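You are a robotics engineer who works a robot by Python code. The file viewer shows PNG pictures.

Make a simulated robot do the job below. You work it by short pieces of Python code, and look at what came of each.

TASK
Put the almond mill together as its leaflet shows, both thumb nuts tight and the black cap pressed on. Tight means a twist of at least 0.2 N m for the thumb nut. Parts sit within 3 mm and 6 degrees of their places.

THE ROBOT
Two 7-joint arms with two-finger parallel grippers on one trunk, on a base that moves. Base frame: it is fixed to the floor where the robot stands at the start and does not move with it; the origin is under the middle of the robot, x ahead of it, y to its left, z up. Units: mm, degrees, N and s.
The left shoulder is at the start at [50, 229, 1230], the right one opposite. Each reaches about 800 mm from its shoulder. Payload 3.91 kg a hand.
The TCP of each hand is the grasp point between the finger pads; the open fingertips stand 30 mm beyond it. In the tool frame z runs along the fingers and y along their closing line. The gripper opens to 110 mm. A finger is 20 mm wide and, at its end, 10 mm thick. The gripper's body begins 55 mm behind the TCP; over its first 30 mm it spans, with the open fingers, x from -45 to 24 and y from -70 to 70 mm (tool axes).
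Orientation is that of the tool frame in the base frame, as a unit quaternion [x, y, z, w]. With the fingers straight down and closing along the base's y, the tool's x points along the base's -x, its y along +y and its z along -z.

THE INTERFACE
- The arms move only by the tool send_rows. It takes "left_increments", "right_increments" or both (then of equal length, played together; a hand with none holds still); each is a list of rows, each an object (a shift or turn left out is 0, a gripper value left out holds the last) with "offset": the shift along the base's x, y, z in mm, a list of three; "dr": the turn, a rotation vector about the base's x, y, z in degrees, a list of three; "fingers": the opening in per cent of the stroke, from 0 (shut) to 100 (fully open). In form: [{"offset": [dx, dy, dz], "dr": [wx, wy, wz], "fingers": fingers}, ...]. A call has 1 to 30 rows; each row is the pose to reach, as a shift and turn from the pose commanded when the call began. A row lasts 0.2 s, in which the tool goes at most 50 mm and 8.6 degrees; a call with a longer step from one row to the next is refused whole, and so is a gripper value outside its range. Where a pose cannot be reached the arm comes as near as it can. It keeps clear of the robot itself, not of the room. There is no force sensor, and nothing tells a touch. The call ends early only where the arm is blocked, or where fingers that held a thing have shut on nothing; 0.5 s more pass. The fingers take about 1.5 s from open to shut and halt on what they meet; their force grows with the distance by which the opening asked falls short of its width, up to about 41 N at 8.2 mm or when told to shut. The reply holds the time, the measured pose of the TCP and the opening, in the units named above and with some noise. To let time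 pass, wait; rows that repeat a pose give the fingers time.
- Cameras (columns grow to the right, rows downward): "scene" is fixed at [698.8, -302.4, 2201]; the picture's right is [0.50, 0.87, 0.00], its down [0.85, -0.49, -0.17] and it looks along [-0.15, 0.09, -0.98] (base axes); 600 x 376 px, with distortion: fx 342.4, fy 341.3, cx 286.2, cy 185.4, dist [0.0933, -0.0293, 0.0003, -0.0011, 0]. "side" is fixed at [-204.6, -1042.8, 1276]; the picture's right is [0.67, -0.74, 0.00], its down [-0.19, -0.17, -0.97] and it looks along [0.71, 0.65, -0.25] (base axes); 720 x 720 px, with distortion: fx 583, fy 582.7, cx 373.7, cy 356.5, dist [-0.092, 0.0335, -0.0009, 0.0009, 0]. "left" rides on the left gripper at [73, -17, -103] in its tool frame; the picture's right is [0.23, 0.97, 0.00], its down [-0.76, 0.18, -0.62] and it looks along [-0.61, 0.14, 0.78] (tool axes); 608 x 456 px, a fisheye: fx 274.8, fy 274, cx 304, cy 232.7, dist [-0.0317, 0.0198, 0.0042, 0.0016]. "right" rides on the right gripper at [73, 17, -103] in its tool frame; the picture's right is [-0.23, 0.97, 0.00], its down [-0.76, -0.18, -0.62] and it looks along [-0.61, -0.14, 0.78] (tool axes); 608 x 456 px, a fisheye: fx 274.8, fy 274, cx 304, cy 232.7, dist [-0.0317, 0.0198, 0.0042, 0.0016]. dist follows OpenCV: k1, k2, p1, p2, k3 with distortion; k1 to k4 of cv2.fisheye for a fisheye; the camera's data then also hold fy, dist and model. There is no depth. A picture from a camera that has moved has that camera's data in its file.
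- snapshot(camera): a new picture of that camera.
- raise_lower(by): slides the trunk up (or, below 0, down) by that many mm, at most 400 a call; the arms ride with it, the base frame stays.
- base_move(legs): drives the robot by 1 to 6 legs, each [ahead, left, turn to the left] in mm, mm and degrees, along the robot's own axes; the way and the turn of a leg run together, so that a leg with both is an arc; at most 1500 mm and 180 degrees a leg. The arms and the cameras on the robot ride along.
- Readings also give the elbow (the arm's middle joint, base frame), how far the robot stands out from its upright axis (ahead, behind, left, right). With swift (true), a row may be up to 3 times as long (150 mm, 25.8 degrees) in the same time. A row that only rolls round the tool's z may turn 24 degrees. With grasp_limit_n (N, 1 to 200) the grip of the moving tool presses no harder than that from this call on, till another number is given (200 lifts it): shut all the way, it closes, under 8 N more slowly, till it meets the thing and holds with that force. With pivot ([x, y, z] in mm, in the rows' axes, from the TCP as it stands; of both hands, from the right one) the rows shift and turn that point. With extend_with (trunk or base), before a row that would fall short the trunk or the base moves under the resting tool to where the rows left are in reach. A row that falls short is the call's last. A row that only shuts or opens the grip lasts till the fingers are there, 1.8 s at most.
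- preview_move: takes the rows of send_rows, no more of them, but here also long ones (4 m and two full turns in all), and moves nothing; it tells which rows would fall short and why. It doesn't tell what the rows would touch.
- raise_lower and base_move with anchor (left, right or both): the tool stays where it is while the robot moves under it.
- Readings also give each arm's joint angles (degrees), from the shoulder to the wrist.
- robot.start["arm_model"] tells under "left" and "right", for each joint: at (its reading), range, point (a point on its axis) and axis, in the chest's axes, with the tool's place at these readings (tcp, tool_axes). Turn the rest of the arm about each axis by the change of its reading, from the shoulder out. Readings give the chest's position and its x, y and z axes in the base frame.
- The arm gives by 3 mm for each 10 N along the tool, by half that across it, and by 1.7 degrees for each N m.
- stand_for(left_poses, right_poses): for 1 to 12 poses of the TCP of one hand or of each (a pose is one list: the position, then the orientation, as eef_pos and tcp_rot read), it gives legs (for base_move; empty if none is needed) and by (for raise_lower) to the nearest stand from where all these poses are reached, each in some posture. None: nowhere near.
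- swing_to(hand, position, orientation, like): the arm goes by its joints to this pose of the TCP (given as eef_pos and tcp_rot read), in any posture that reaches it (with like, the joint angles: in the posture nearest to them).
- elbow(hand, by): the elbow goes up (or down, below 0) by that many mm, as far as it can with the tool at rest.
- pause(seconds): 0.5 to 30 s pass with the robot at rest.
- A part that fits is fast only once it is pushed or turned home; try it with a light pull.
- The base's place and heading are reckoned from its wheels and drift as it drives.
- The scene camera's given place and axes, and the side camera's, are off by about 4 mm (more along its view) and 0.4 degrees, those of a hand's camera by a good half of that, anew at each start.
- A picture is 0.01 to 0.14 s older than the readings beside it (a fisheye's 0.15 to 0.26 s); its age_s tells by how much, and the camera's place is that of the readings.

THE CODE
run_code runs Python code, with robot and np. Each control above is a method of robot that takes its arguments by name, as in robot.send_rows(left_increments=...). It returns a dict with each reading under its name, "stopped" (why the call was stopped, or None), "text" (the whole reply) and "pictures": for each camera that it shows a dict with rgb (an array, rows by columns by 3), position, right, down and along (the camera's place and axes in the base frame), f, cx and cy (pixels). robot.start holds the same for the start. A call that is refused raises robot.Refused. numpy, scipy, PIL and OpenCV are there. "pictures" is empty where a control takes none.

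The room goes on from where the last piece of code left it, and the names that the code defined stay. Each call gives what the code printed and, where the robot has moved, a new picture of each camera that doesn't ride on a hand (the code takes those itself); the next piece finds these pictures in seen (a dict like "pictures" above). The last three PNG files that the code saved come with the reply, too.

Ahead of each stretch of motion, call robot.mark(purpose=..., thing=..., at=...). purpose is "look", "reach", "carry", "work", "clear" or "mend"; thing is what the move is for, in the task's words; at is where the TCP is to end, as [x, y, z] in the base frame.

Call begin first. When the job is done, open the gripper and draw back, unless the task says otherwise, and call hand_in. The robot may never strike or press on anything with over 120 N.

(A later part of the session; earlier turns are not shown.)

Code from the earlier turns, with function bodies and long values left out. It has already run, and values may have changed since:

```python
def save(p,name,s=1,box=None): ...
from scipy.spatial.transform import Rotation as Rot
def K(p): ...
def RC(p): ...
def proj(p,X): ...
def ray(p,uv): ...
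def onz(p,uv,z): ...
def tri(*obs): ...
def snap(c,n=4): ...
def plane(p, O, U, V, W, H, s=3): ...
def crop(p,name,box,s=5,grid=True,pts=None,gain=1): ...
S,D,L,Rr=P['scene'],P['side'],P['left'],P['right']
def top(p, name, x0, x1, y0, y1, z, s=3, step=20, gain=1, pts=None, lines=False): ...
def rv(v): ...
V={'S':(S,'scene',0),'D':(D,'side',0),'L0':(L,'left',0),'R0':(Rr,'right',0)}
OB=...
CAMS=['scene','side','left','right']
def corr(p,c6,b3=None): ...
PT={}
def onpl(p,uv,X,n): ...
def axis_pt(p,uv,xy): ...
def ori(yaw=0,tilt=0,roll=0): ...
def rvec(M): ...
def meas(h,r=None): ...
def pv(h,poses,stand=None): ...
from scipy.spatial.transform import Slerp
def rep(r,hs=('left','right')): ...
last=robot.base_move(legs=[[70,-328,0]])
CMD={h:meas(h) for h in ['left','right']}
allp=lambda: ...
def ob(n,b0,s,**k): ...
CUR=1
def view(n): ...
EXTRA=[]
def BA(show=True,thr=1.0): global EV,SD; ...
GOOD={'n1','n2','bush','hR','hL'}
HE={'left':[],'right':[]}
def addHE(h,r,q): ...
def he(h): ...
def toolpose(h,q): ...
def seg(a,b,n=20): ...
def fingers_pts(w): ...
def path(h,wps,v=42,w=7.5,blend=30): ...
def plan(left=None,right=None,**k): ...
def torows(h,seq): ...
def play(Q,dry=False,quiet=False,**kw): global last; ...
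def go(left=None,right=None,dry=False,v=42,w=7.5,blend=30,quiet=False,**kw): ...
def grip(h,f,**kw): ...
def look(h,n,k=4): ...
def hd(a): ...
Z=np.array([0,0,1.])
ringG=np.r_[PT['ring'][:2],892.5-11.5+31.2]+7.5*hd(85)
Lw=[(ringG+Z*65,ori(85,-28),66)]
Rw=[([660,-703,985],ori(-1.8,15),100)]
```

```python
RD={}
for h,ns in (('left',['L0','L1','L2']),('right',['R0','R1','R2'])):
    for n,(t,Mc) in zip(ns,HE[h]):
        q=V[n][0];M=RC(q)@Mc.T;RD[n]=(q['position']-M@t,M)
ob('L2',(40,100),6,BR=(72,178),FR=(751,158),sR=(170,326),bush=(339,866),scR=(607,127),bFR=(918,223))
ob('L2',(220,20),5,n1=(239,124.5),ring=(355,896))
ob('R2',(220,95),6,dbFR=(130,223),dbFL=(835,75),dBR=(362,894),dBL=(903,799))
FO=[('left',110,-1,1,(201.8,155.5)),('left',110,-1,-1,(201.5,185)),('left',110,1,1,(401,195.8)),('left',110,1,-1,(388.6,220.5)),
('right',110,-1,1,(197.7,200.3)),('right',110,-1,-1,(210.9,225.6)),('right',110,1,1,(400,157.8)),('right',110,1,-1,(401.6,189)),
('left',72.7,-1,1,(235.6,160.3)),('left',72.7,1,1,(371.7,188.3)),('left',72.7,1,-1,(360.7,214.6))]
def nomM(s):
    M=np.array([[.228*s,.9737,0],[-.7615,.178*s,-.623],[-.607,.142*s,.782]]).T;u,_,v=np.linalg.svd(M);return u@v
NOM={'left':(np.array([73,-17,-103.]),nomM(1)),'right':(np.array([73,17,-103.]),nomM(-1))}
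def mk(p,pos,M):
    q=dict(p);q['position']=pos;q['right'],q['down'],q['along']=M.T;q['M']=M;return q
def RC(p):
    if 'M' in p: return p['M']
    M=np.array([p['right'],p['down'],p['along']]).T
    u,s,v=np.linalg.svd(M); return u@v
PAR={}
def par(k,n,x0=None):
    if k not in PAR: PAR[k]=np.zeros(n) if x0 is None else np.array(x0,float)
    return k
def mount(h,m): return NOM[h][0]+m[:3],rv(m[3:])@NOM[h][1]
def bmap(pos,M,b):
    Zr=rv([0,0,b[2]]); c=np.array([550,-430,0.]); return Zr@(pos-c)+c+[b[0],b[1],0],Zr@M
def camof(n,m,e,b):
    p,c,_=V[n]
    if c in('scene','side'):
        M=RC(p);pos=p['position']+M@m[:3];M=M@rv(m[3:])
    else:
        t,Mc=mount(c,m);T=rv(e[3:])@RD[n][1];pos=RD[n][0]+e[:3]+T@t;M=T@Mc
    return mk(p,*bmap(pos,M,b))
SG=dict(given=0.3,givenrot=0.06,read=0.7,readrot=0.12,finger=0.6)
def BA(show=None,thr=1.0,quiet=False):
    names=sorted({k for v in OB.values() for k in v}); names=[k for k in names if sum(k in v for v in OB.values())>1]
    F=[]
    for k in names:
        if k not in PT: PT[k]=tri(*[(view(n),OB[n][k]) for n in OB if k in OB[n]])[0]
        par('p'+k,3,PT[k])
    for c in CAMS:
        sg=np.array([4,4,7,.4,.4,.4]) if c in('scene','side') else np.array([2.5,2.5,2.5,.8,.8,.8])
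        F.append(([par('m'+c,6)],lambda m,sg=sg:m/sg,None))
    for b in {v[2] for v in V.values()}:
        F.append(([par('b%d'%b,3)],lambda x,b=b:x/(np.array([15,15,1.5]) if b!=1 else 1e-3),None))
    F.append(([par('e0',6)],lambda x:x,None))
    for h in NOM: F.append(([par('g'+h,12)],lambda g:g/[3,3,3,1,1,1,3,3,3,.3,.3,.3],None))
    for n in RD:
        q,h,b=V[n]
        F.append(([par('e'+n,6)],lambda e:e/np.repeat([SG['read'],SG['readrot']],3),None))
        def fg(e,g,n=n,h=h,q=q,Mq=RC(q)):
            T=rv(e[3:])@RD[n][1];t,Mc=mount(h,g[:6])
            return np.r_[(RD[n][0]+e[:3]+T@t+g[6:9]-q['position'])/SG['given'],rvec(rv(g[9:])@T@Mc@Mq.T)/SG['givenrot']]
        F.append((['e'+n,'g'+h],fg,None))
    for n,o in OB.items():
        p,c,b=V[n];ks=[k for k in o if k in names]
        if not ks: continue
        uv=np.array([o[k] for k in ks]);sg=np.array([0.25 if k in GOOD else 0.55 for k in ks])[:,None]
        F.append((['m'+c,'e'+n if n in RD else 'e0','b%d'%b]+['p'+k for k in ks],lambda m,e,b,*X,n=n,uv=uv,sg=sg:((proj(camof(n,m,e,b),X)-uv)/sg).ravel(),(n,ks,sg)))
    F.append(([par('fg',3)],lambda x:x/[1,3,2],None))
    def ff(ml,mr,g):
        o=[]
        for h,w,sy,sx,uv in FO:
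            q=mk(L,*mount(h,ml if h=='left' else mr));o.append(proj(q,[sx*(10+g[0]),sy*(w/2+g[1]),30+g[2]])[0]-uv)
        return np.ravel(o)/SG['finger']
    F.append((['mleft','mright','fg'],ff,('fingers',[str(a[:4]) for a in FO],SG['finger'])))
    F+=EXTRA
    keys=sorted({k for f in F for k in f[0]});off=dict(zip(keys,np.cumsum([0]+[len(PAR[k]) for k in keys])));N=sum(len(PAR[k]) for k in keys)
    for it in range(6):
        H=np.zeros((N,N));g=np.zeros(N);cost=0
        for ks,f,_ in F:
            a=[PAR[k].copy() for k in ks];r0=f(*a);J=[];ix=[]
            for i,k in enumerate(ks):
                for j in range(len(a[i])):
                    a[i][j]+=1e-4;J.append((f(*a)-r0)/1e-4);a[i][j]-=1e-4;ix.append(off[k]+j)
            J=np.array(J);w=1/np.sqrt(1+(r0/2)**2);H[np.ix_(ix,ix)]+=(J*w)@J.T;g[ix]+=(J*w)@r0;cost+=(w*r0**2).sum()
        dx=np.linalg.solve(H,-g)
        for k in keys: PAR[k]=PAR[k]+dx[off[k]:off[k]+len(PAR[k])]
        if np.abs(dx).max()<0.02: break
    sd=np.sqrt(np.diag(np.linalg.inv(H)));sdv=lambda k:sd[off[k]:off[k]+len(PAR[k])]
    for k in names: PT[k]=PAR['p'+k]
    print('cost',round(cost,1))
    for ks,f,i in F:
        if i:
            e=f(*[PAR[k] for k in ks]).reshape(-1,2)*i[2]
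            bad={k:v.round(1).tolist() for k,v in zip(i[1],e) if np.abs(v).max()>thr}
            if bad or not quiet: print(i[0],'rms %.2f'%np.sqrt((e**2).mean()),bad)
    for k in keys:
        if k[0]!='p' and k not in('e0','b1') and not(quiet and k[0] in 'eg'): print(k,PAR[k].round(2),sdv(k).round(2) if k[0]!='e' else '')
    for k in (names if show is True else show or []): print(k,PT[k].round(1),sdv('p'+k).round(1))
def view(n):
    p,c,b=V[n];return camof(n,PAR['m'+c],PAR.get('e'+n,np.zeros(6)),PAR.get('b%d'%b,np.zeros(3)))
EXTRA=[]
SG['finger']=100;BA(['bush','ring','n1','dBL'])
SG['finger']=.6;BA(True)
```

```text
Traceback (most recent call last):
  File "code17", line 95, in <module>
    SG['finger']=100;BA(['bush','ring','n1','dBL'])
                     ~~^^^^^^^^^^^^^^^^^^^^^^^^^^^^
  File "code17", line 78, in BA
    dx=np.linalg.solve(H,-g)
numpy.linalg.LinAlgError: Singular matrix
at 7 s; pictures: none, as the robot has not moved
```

```python
EXTRA=[(['e0'],lambda x:x*1.0,None)]
SG['finger']=100;BA(['bush','ring','n1','dBL'])
SG['finger']=.6;BA(True)
```

```text
cost 91.0
D rms 0.30 {'wFR': [-1.1, 0.4]}
S rms 0.27 {}
L0 rms 0.41 {'FL': [-1.6, 0.9], 'sR': [-1.2, 0.5]}
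R0 rms 0.28 {'sR': [1.0, 0.8]}
L1 rms 0.19 {}
R1 rms 0.20 {}
L2 rms 0.19 {}
R2 rms 0.14 {}
fingers rms 3.47 {"('left', 110, -1, 1)": [4.0, -1.7], "('left', 110, -1, -1)": [2.8, -0.0], "('left', 110, 1, 1)": [-5.0, -3.7], "('left', 110, 1, -1)": [-5.0, -1.8], "('right', 110, -1, 1)": [0.5, -3.3], "('right', 110, -1, -1)": [0.7, -1.7], "('right', 110, 1, 1)": [-6.9, -2.2], "('right', 110, 1, -1)": [-6.3, -1.0], "('left', 72.7, -1, 1)": [2.9, -1.5], "('left', 72.7, 1, 1)": [-4.3, -3.4], "('left', 72.7, 1, -1)": [-4.6, -1.7]}
b0 [-1.55 -4.21 -0.41] [0.98 1.04 0.09]
eL0 [ 0.31  0.16  0.6  -0.08 -0.01  0.06] 
eL1 [-0.27 -0.02  0.59 -0.01  0.05 -0.02] 
eL2 [-0.08 -0.58 -1.04  0.05  0.03 -0.09] 
eR0 [ 0.42  0.13 -0.57 -0.01  0.03 -0.07] 
eR1 [-0.52 -0.92  0.26 -0.    0.    0.09] 
eR2 [ 0.26  1.11  0.1   0.01 -0.03 -0.03] 
fg [-0.    0.07 -0.02] [1.   2.96 2.  ]
gleft [ 0.22  0.92 -0.26  0.09 -0.05  0.04  1.65 -1.24  1.35  0.05 -0.05  0.02] [0.82 0.84 2.03 0.13 0.13 0.28 0.81 0.84 2.03 0.12 0.12 0.27]
gright [-0.62 -0.35 -0.17  0.07 -0.01  0.02  0.24 -0.1   0.4   0.04 -0.    0.04] [1.82 2.13 1.82 0.27 0.3  0.27 1.82 2.13 1.82 0.26 0.29 0.26]
mleft [ 0.42  1.49 -1.22 -0.28 -0.27  0.19] [1.06 1.13 1.66 0.14 0.17 0.16]
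mright [-1.96  4.26  3.88 -0.14 -0.12 -0.11] [1.12 1.27 1.83 0.16 0.17 0.15]
mscene [ 0.15 -0.13 -1.85 -0.12  0.2  -0.18] [3.52 3.5  3.57 0.16 0.16 0.18]
mside [-2.93  0.28  4.66  0.02 -0.11 -0.23] [2.55 2.94 2.73 0.17 0.14 0.14]
bush [ 549.9 -430.1  931.1] [1.  0.9 1.9]
ring [ 403.3 -470.5  891.7] [1. 1. 2.]
n1 [ 437.9 -605.1  879.1] [1.  1.  1.8]
dBL [ 777.8 -660.4  911. ] [1.9 1.2 2.1]
cost 98.2
D rms 0.30 {'wFR': [-1.1, 0.4]}
S rms 0.27 {}
L0 rms 0.41 {'FL': [-1.6, 0.9], 'sR': [-1.2, 0.5]}
R0 rms 0.28 {'sR': [1.1, 0.7]}
L1 rms 0.19 {}
R1 rms 0.20 {}
L2 rms 0.19 {}
R2 rms 0.16 {}
fingers rms 0.26 {}
b0 [-1.54 -3.43 -0.4 ] [0.77 0.89 0.09]
eL0 [ 0.24  0.12  0.73 -0.08 -0.01  0.05] 
eL1 [-0.32 -0.01  0.77  0.    0.05 -0.02] 
eL2 [-0.37 -0.93 -0.91  0.04  0.06 -0.12] 
eR0 [ 0.57  0.28 -0.71 -0.    0.03 -0.07] 
eR1 [-0.33 -0.74  0.18  0.01 -0.01  0.09] 
eR2 [ 0.38  1.24  0.03  0.01 -0.04 -0.03] 
fg [-0.58  1.68 -0.68] [0.14 0.37 1.2 ]
gleft [ 0.14  0.66 -0.28  0.11 -0.04  0.04  1.64 -0.98  1.2   0.07 -0.05  0.03] [0.77 0.79 2.02 0.13 0.13 0.28 0.78 0.81 2.02 0.12 0.12 0.27]
gright [-0.46 -0.41 -0.08  0.08 -0.01  0.03  0.25 -0.18  0.6   0.04 -0.    0.05] [1.81 2.13 1.82 0.27 0.3  0.27 1.82 2.13 1.81 0.26 0.29 0.26]
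mleft [-0.27  1.13  0.81 -0.21 -0.23  0.2 ] [0.7  0.41 1.28 0.11 0.15 0.11]
mright [-1.57  2.82  5.32 -0.1  -0.13 -0.09] [0.64 0.45 1.29 0.13 0.15 0.11]
mscene [ 0.06  0.08 -2.03 -0.17  0.17 -0.16] [3.51 3.5  3.33 0.15 0.15 0.15]
mside [-2.19  1.58  2.63 -0.03 -0.07 -0.26] [2.31 2.8  2.1  0.17 0.13 0.12]
BL [ 610.5 -344.4  926.9] [1.3 0.9 2. ]
BR [ 605.5 -519.1  928.3] [1.1 0.7 1.6]
FL [ 498.8 -341.7  925.6] [0.9 0.9 1.8]
FR [ 495.3 -516.7  927.5] [0.8 0.6 1.6]
bFL [ 499.5 -340.9  863.9] [1.  0.9 1.9]
bFR [ 494.8 -518.5  863.7] [0.8 0.7 1.7]
bush [ 550.4 -430.9  928.8] [0.8 0.6 1.5]
dBL [ 778.8 -661.8  908.8] [1.7 0.7 1.8]
dBR [ 774.2 -749.   910. ] [1.7 0.9 1.7]
dbFL [ 675.6 -652.5  865.3] [1.4 0.7 2.2]
dbFR [ 672.2 -750.6  864.6] [1.2 0.8 1.9]
hBL [ 428.  -232.7  864.3] [1.1 1.1 2.6]
hBR [ 426.  -391.2  864.9] [0.9 0.8 1.8]
hFL [ 365.3 -231.2  865. ] [1. 1. 2.]
hFR [ 363.  -390.6  864.7] [0.8 0.8 1.7]
hL [ 396.1 -245.6  865.7] [0.9 0.9 1.8]
hR [ 394.3 -377.3  866. ] [0.7 0.7 1.6]
n1 [ 438.2 -606.3  876.8] [0.6 0.6 1.4]
n2 [ 533.  -267.9  876.8] [0.9 0.8 1.8]
ring [ 403.5 -471.5  889.3] [0.7 0.7 1.6]
sL [ 552.4 -364.7  963.7] [1.  0.8 1.7]
sR [ 549.  -495.8  962.9] [0.9 0.6 1.6]
scL [ 552.8 -329.   867.8] [1.3 0.9 2.4]
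scR [ 548.3 -532.8  868.1] [1.1 0.7 1.8]
tip [ 395.5 -143.8 1003.4] [1.1 1.1 1.8]
wBL [ 433.2 -120.   880.6] [1.4 1.2 2.7]
wBR [ 420.2 -180.   881. ] [1.2 1.1 2.1]
wFL [ 372.8 -107.5  880.9] [1.2 1.3 2.2]
wFR [ 360.9 -167.2  881.6] [1.2 1.2 2.1]
at 7 s; pictures: none, as the robot has not moved
```

```python
def toolpose(h,q):
    g=PAR['g'+h];t,Mc=mount(h,g[:6]);T=rv(g[9:]).T@RC(q)@Mc.T
    return q['position']-g[6:9]-T@t,T
def look(h,n,k=4):
    q=snap(h,k);V[n]=(q,h,CUR);RD[n]=meas(h)
    p,M=toolpose(h,q);PAR['e'+n]=np.r_[p-RD[n][0],rvec(M@RD[n][1].T)]
    print(n,'tool',p.round(2),'err',(p-CMD[h][0]).round(2),rvec(M@CMD[h][1].T).round(2),'vs reading',PAR['e'+n].round(2))
    return view(n)
def tool(n):
    e=PAR['e'+n];return bmap(RD[n][0]+e[:3],rv(e[3:])@RD[n][1],PAR.get('b%d'%V[n][2],np.zeros(3)))
def px(b0,s,v): return (b0[0]+(v[0]+.5)/s-.5,b0[1]+(v[1]+.5)/s-.5)
def circ(c,r,n=60,z=None):
    a=np.linspace(0,2*np.pi,n,endpoint=False);return np.c_[c[0]+r*np.cos(a),c[1]+r*np.sin(a),np.full(n,c[2] if z is None else z)]
a=view('L2')
l1=onz(a,px((220,20),5,(168,930)),876);l2=onz(a,px((220,20),5,(530,855)),876)
print(l1,l2,(l1+l2)/2,np.degrees(np.arctan2(*(l1-l2)[1::-1])))
print(tool('L2')[0]-CMD['left'][0],tool('R2')[0]-CMD['right'][0])
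A=top(a,None,365,445,-512,-432,889.5,8,5,1.5,lines=True);B=top(a,None,510,590,-471,-391,945.7,8,5,1.5,lines=True)
save(np.hstack([A,B]),'a.png')
top(view('R2'),'b.png',640,800,-780,-620,909.5,6,10,1.4,lines=True)
top(a,'c.png',460,620,-550,-390,927.7,6,10,1.5,lines=True);
```

```text
[ 432.68069106 -462.33369719  876.        ] [ 374.09242614 -480.66540152  876.        ] [ 403.3865586  -471.49954935  876.        ] 17.3743994081285
[ 0.31328377 -1.65809948  0.48625276] [ 0.17570307 -1.76301065  0.7330299 ]
at 7 s; pictures: a.png, b.png, c.png
```

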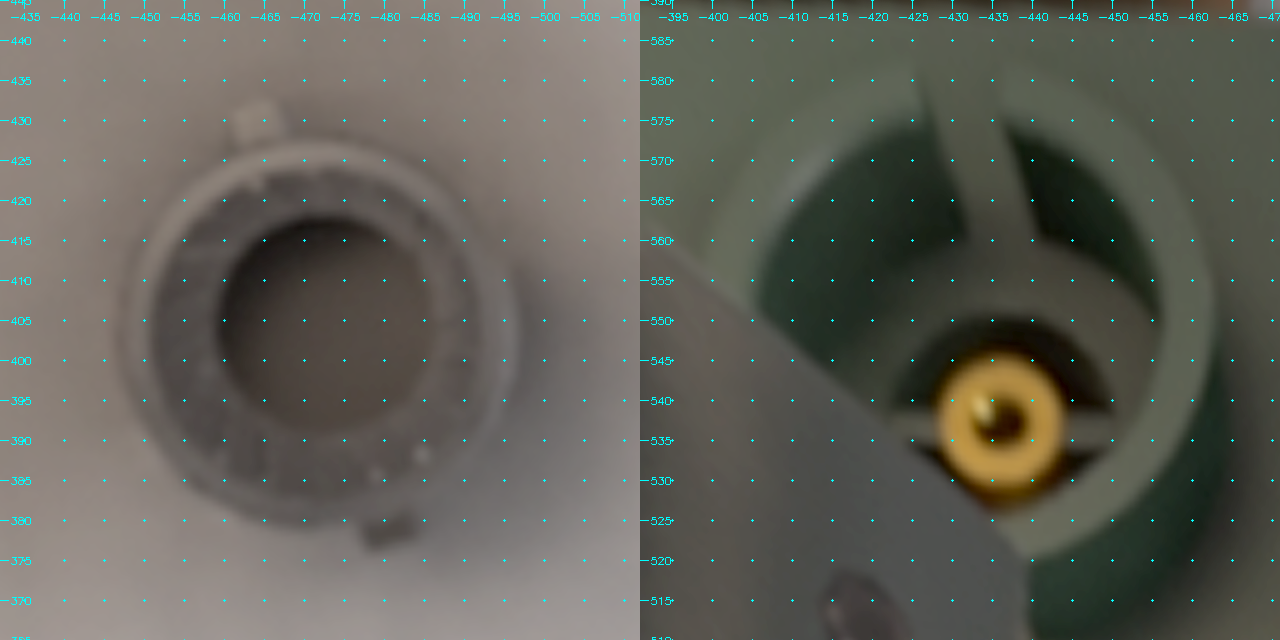

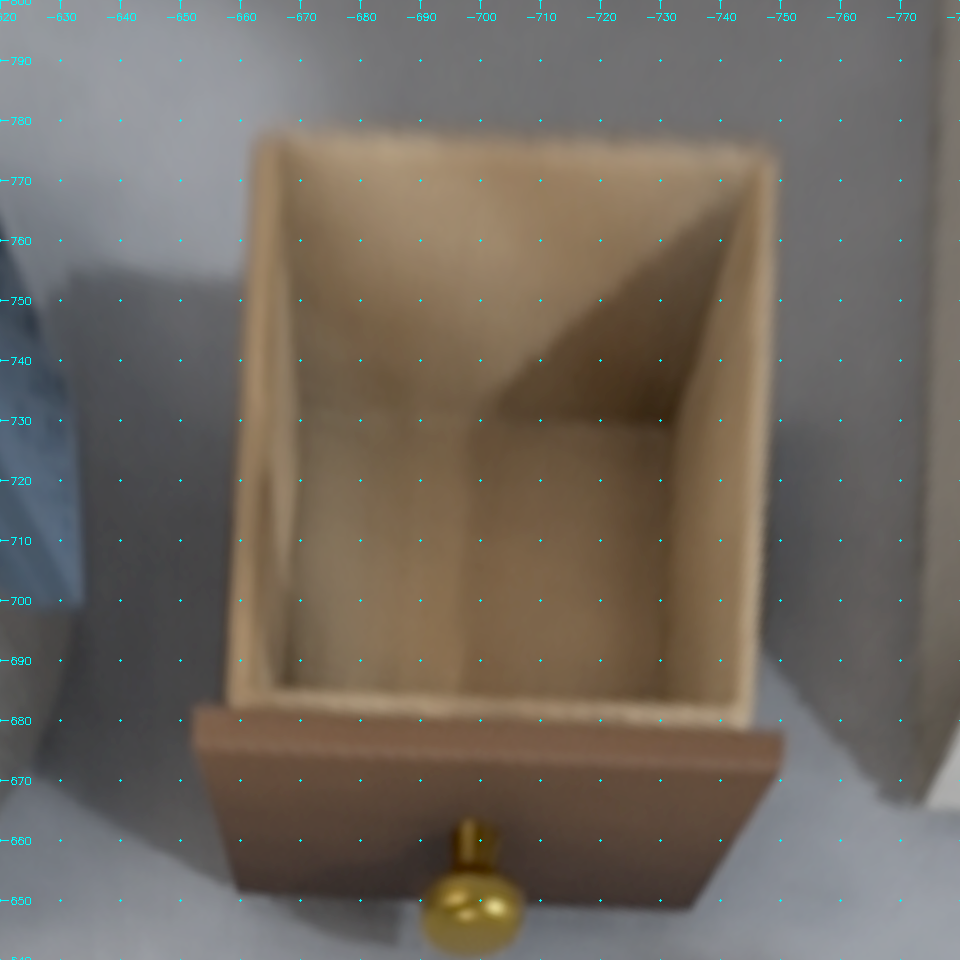

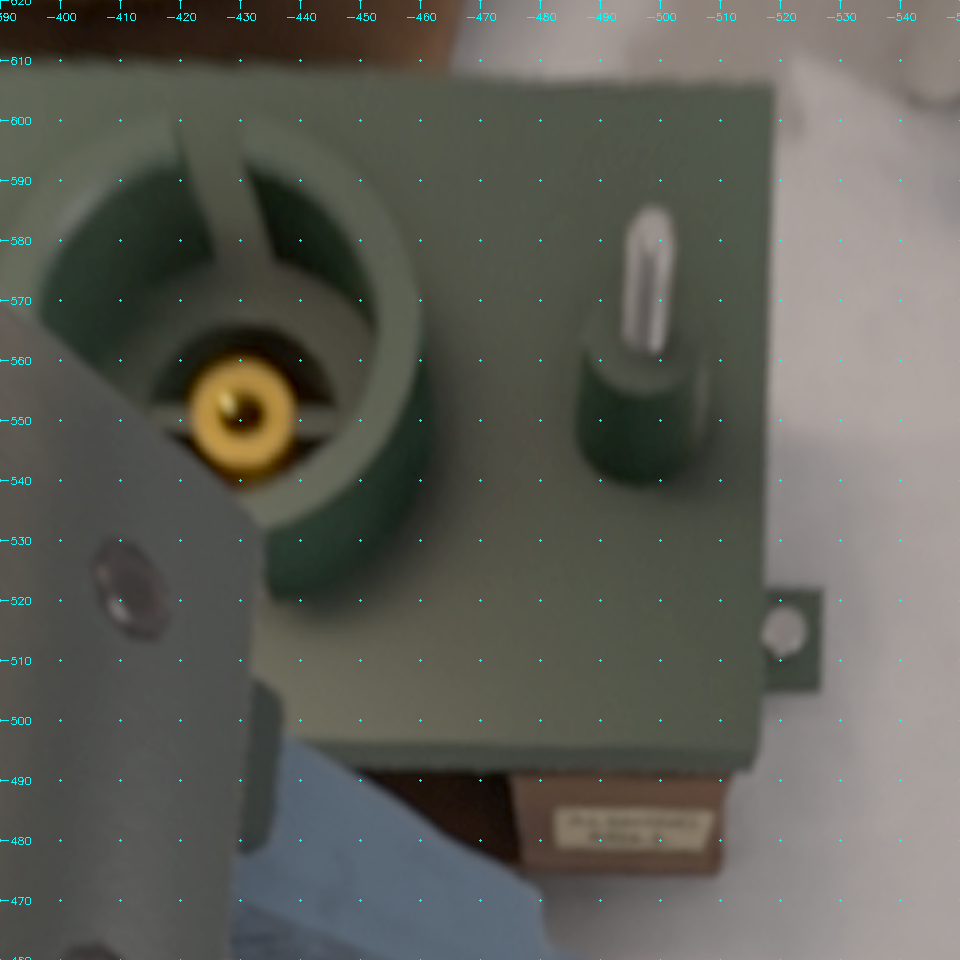

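```python
def sync(h,n): CMD[h]=toolpose(h,V[n][0])
sync('left','L2');sync('right','R2')
ringC=np.array([403.4,-471.5,889.5])
ringG=ringC+Z*(31.2-11.5)+7.5*hd(85)
drG=np.array([695,-702,907.])
Lw=[(ringG,ori(85,-28))];Rw=[(drG+[-6,0,40],ori(-2.5,15)),(drG,ori(-2.5,15))]
if go(Lw,Rw,dry=True,v=22):
    go(Lw,Rw,v=22)
    a=look('left','L3');b=look('right','R3')
    crop(a,'a.png',(150,60,460,310),3,pts=circ(ringC,24.3),gain=1.4);crop(b,'b.png',(100,40,520,340),3,pts=allp(),gain=1.3)
```

```text
6 rows: every row is in reach
t 8.2 stopped: None base [67.7, -332.0, -0.7] chest [68.0, -330.8, 1230.5]
  left [ 403.4 -463.2  909.2] err [-0.7  0.8  0. ] [-0.1  -0.17 -0.05] w 72.9 j [101.6, -5.5, -130.7, 99.1, -87.8, 19.4, 7.6]
  right [ 695.7 -701.   907.4] err [0.7 1.  0.4] [-0.14  0.06  0.05] w 110.2 j [60.3, 34.3, -53.0, 50.9, -123.3, 73.8, -168.8]
L3 tool [ 402.34 -462.28  910.32] err [-1.71  1.75  1.12] [-0.12 -0.04 -0.18] vs reading [-1.06  0.92  1.12 -0.02  0.13 -0.13]
R3 tool [ 696.16 -701.78  907.82] err [1.16 0.22 0.82] [-0.03 -0.   -0.07] vs reading [ 0.46 -0.78  0.42  0.1  -0.06 -0.12]
at 8 s; pictures: scene, side, a.png, b.png
```

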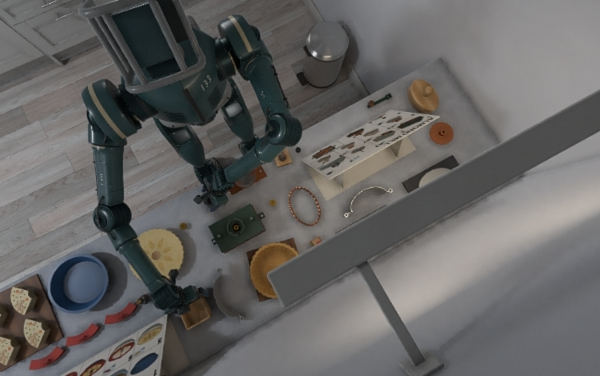

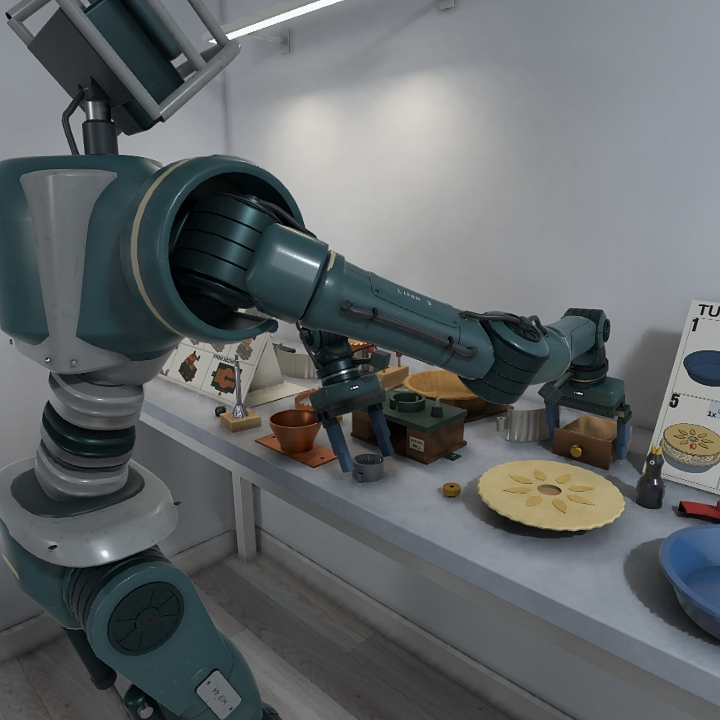

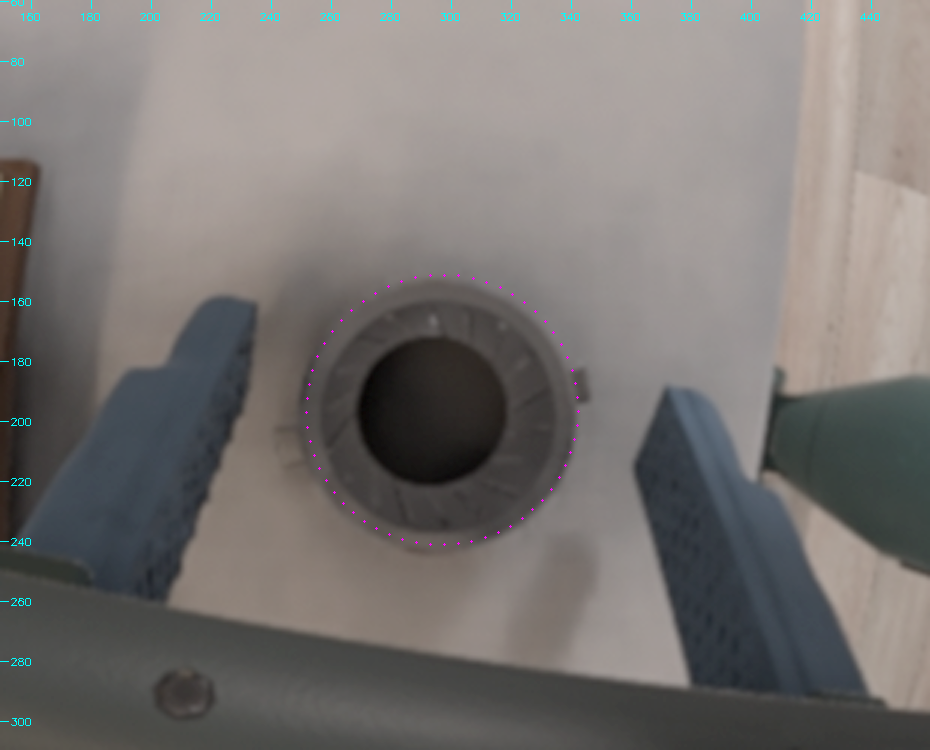

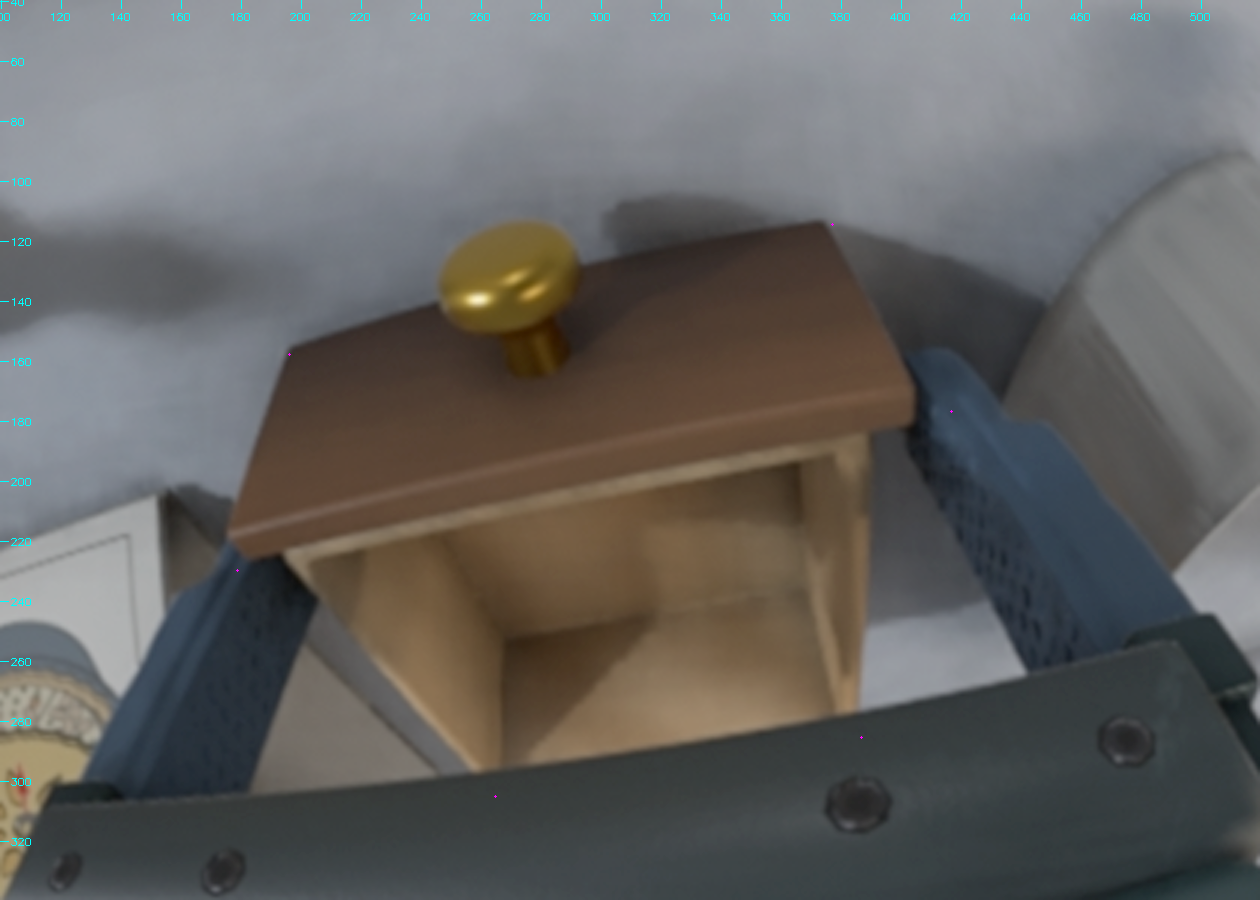

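```python
play({'left':[CMD['left']+(0,)],'right':[CMD['right']+(0,)]},grasp_limit_n=28)
a=look('left','L4');b=look('right','R4')
crop(a,'a.png',(200,110,400,280),6,gain=1.6);crop(b,'b.png',(150,90,450,320),4,gain=1.3);
```

```text
t 9.8 stopped: None base [67.7, -332.0, -0.7] chest [68.0, -330.8, 1230.4]
  left [ 403.8 -463.2  909.3] err [-0.3  0.8  0.1] [0.23 0.17 0.02] w 49.9 j [101.2, -5.3, -130.3, 98.7, -86.2, 20.2, 5.8]
  right [ 695.3 -701.2  907.5] err [0.3 0.8 0.5] [-0.38 -0.39  0.02] w 88.8 j [60.0, 34.7, -53.1, 51.8, -123.6, 73.5, -168.4]
L4 tool [ 402.59 -461.86  910.08] err [-1.46  2.17  0.88] [ 0.08  0.34 -0.13] vs reading [-1.21  1.34  0.78 -0.15  0.17 -0.16]
R4 tool [ 694.9  -701.71  907.55] err [-0.1   0.29  0.55] [-0.36 -0.42  0.06] vs reading [-0.4  -0.51  0.05  0.02 -0.03  0.04]
at 10 s; pictures: scene, side, a.png, b.png
```

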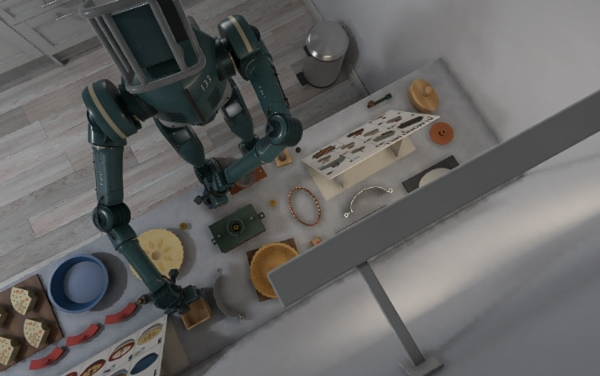

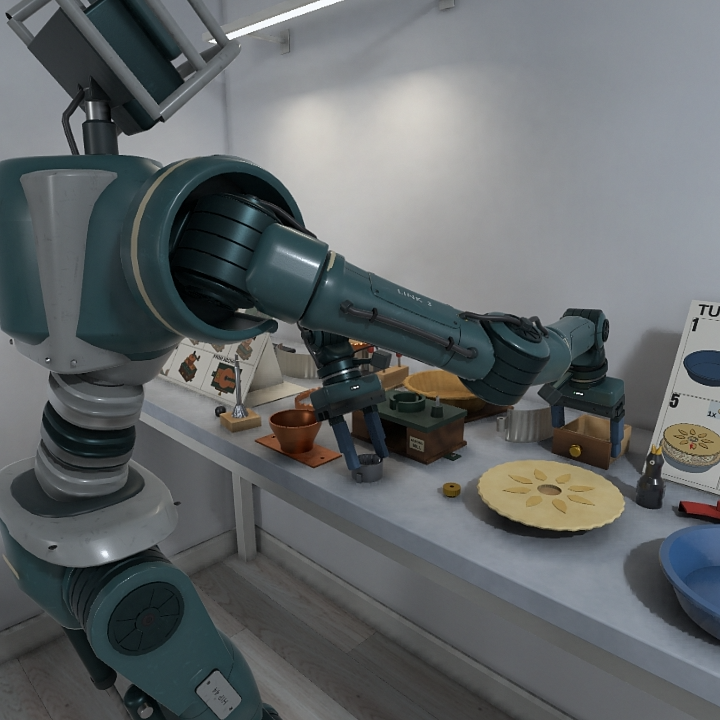

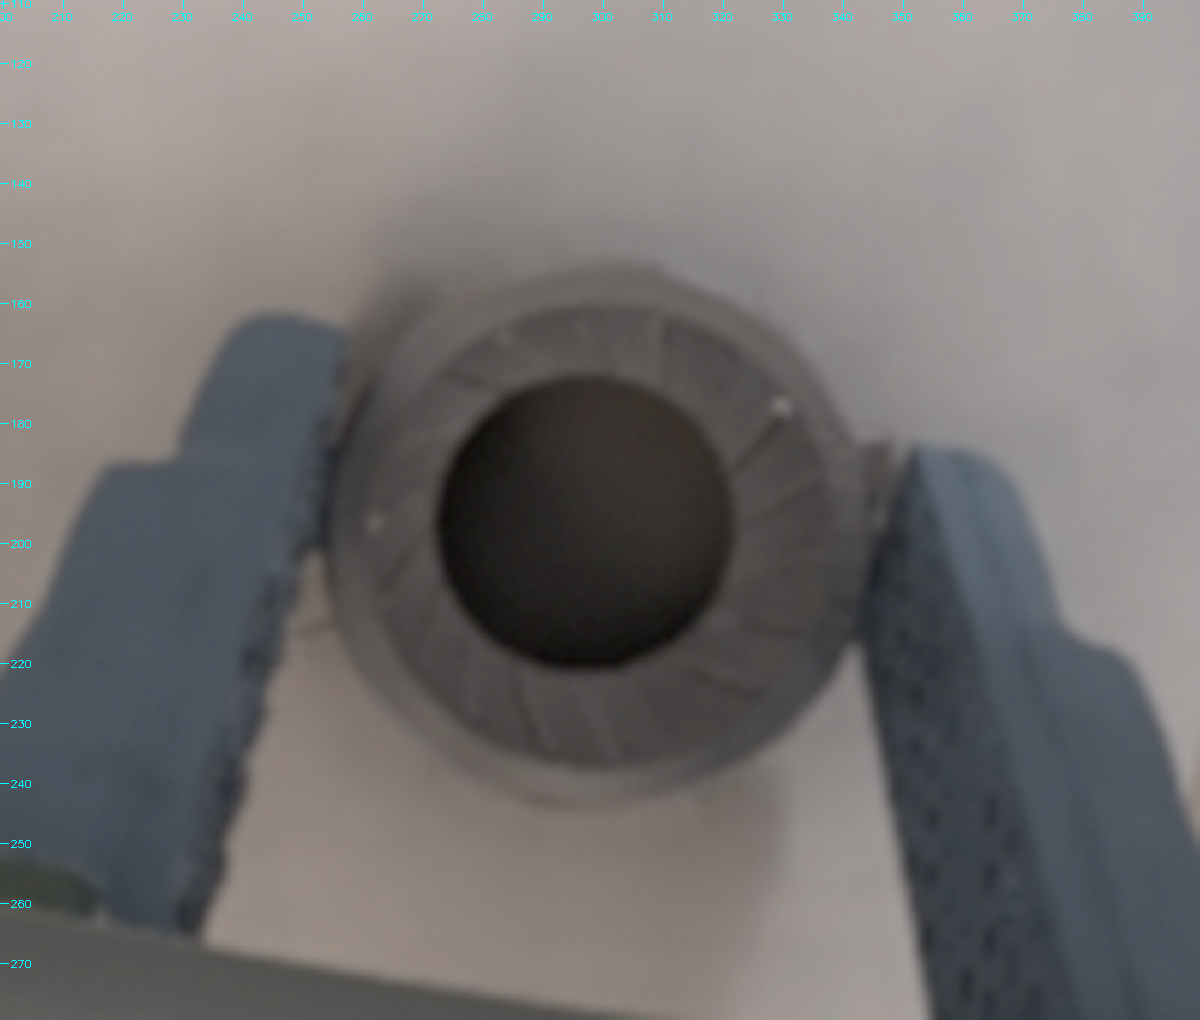

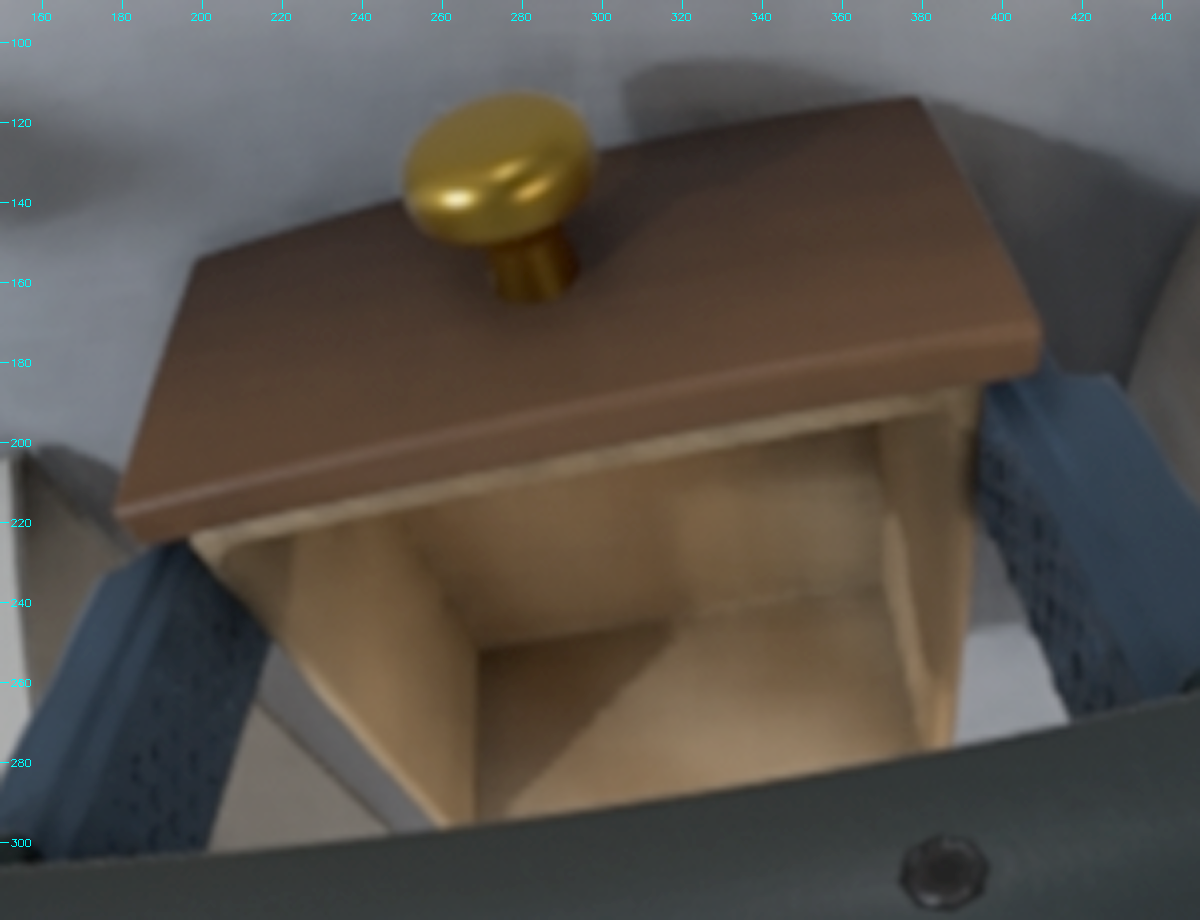

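```python
Lw=[(ringG+Z*125,ori(85,-28)),([410,-250,1055],ori(85,-28))]
Rw=[([692,-702,985],ori(-2.5,15)),([450,-600,1000],ori(-2,15)),([402,-470,985],ori(-1.5,15)),([402,-428,955],ori(-1.5,15))]
Q=plan(Lw,Rw,v=38);n=len(Q['right'])
ql=plan(Lw,None,v=42)['left'];Q['left']=ql+[ql[-1]]*(n-len(ql));print(len(ql),n)
if play(Q,dry=True):
    robot.mark(purpose='carry',thing='drawer',at=[478,-429,914])
    play(Q)
    a=look('left','L5');b=look('right','R5')
    crop(a,'a.png',(0,0,608,330),2,pts=allp(),gain=1.3);crop(b,'b.png',(0,0,608,330),2,pts=allp(),gain=1.3)
    d=snap('side');crop(d,'c.png',(290,340,490,500),6,gain=1.4)
```

```text
10 16
16 rows: every row is in reach
t 13.4 stopped: None base [67.7, -332.0, -0.7] chest [68.2, -330.7, 1230.4]
  left [ 411.5 -249.8 1054.3] err [ 1.5  0.2 -0.7] [0.23 0.17 0.02] w 49.9 j [118.5, 45.8, -123.7, 127.8, -67.9, 43.2, -27.4]
  right [ 402.7 -426.6  952.4] err [ 0.7  1.4 -2.6] [-0.12 -0.06 -0.25] w 88.8 j [55.5, 33.9, -77.1, 131.0, -132.0, 102.5, -91.6]
L5 tool [ 411.06 -248.39 1055.81] err [1.06 1.61 0.81] [ 0.25  0.25 -0.09] vs reading [-0.44  1.41  1.51  0.02  0.08 -0.12]
R5 tool [ 401.11 -425.05  955.13] err [-0.89  2.95  0.13] [-0.11 -0.11 -0.21] vs reading [-1.59  1.55  2.73  0.   -0.05  0.04]
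at 13 s; pictures: scene, side, a.png, b.png, c.png
```

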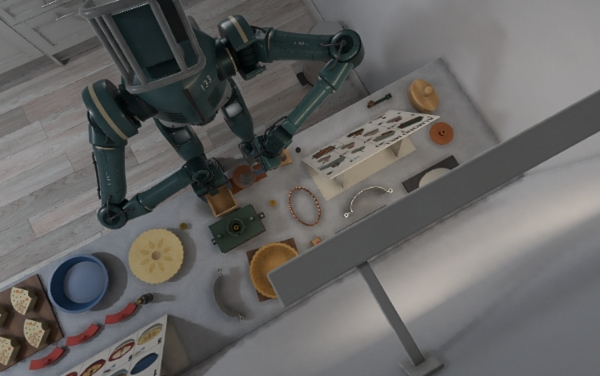

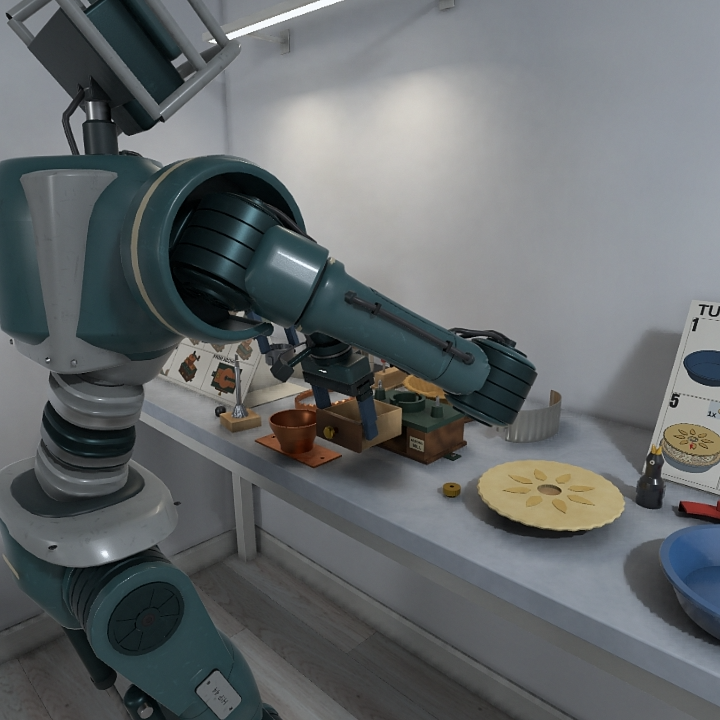

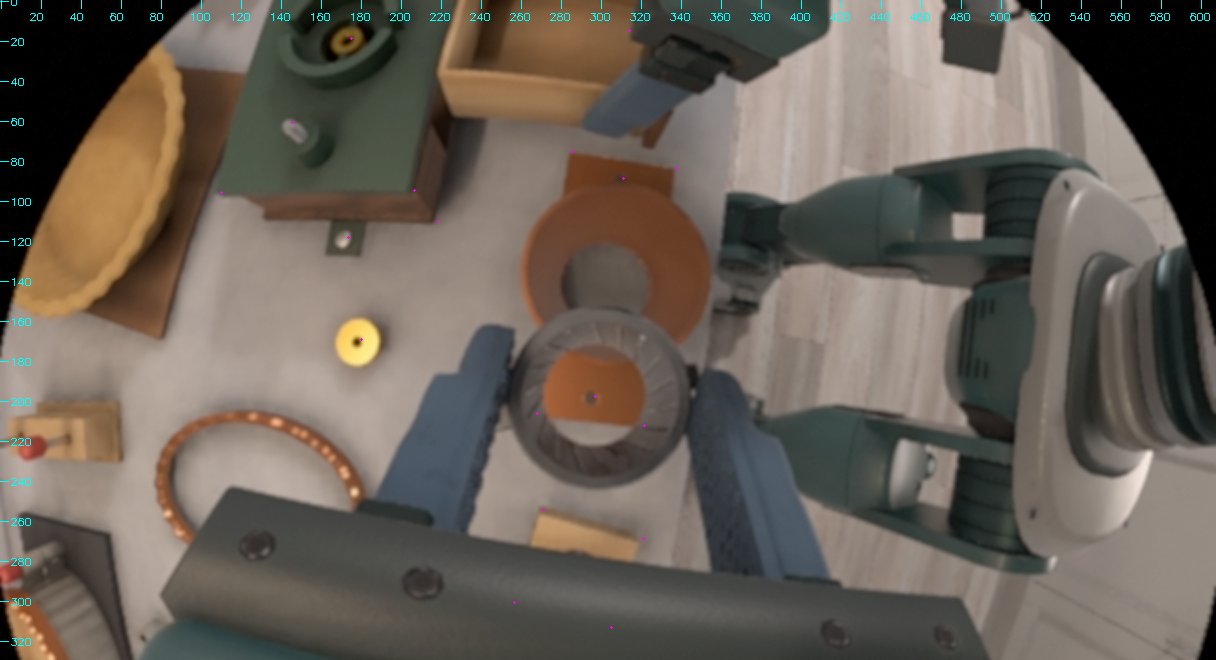

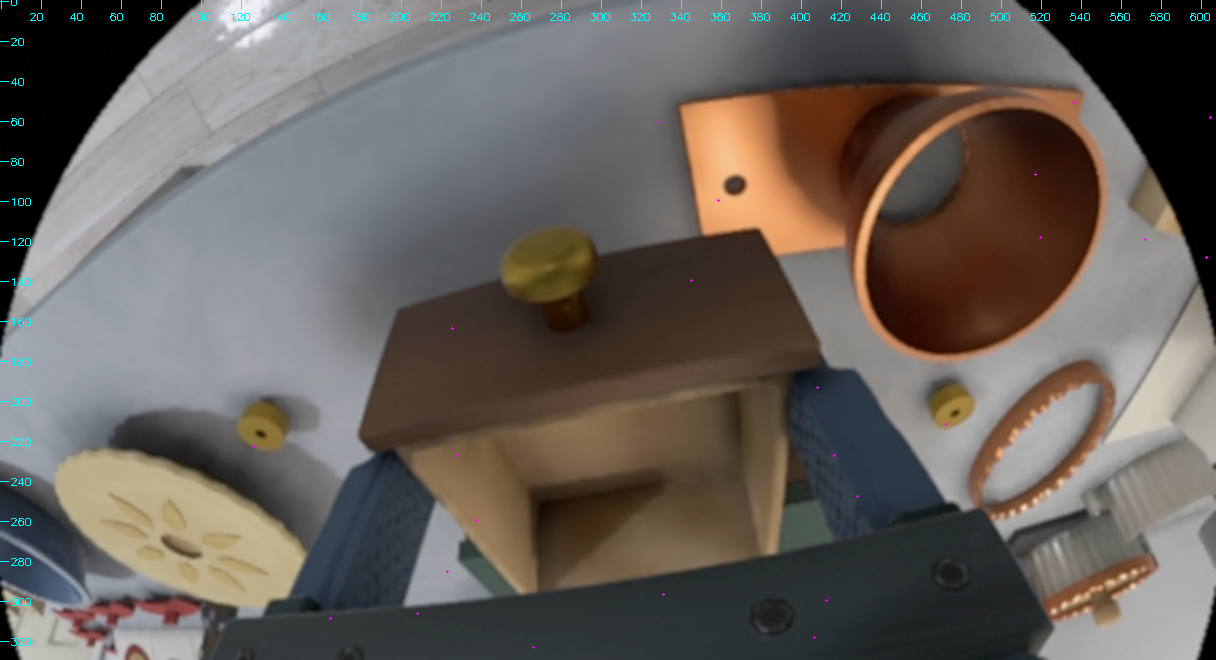

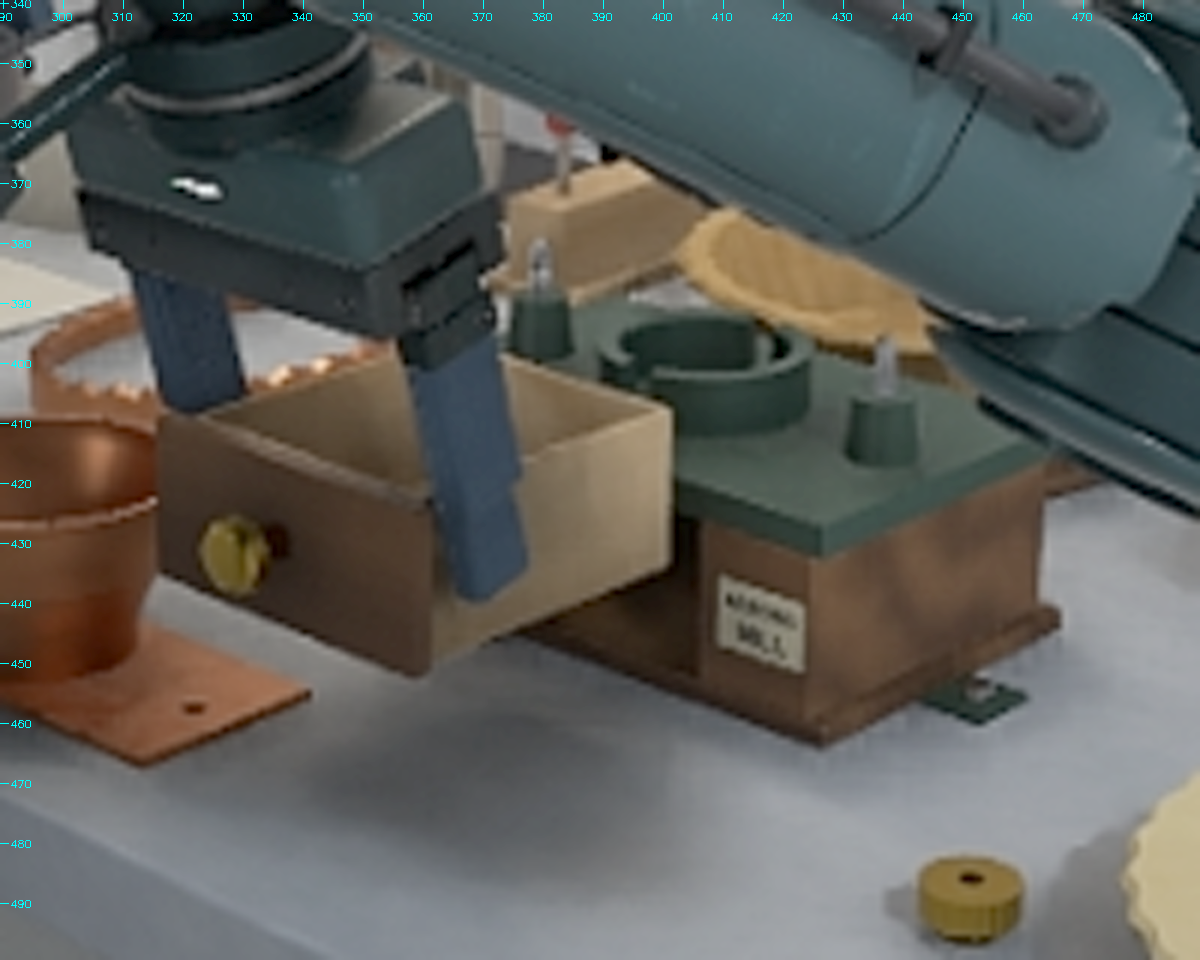

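```python
D5=d
crop(view('R5'),'a.png',(325,35,555,225),5,gain=1.2)
crop(view('L5'),'b.png',(100,0,350,220),5,gain=1.5)
crop(view('R5'),'c.png',(105,185,275,305),6,gain=1.3);
```

```text
at 13 s; pictures: a.png, b.png, c.png
```

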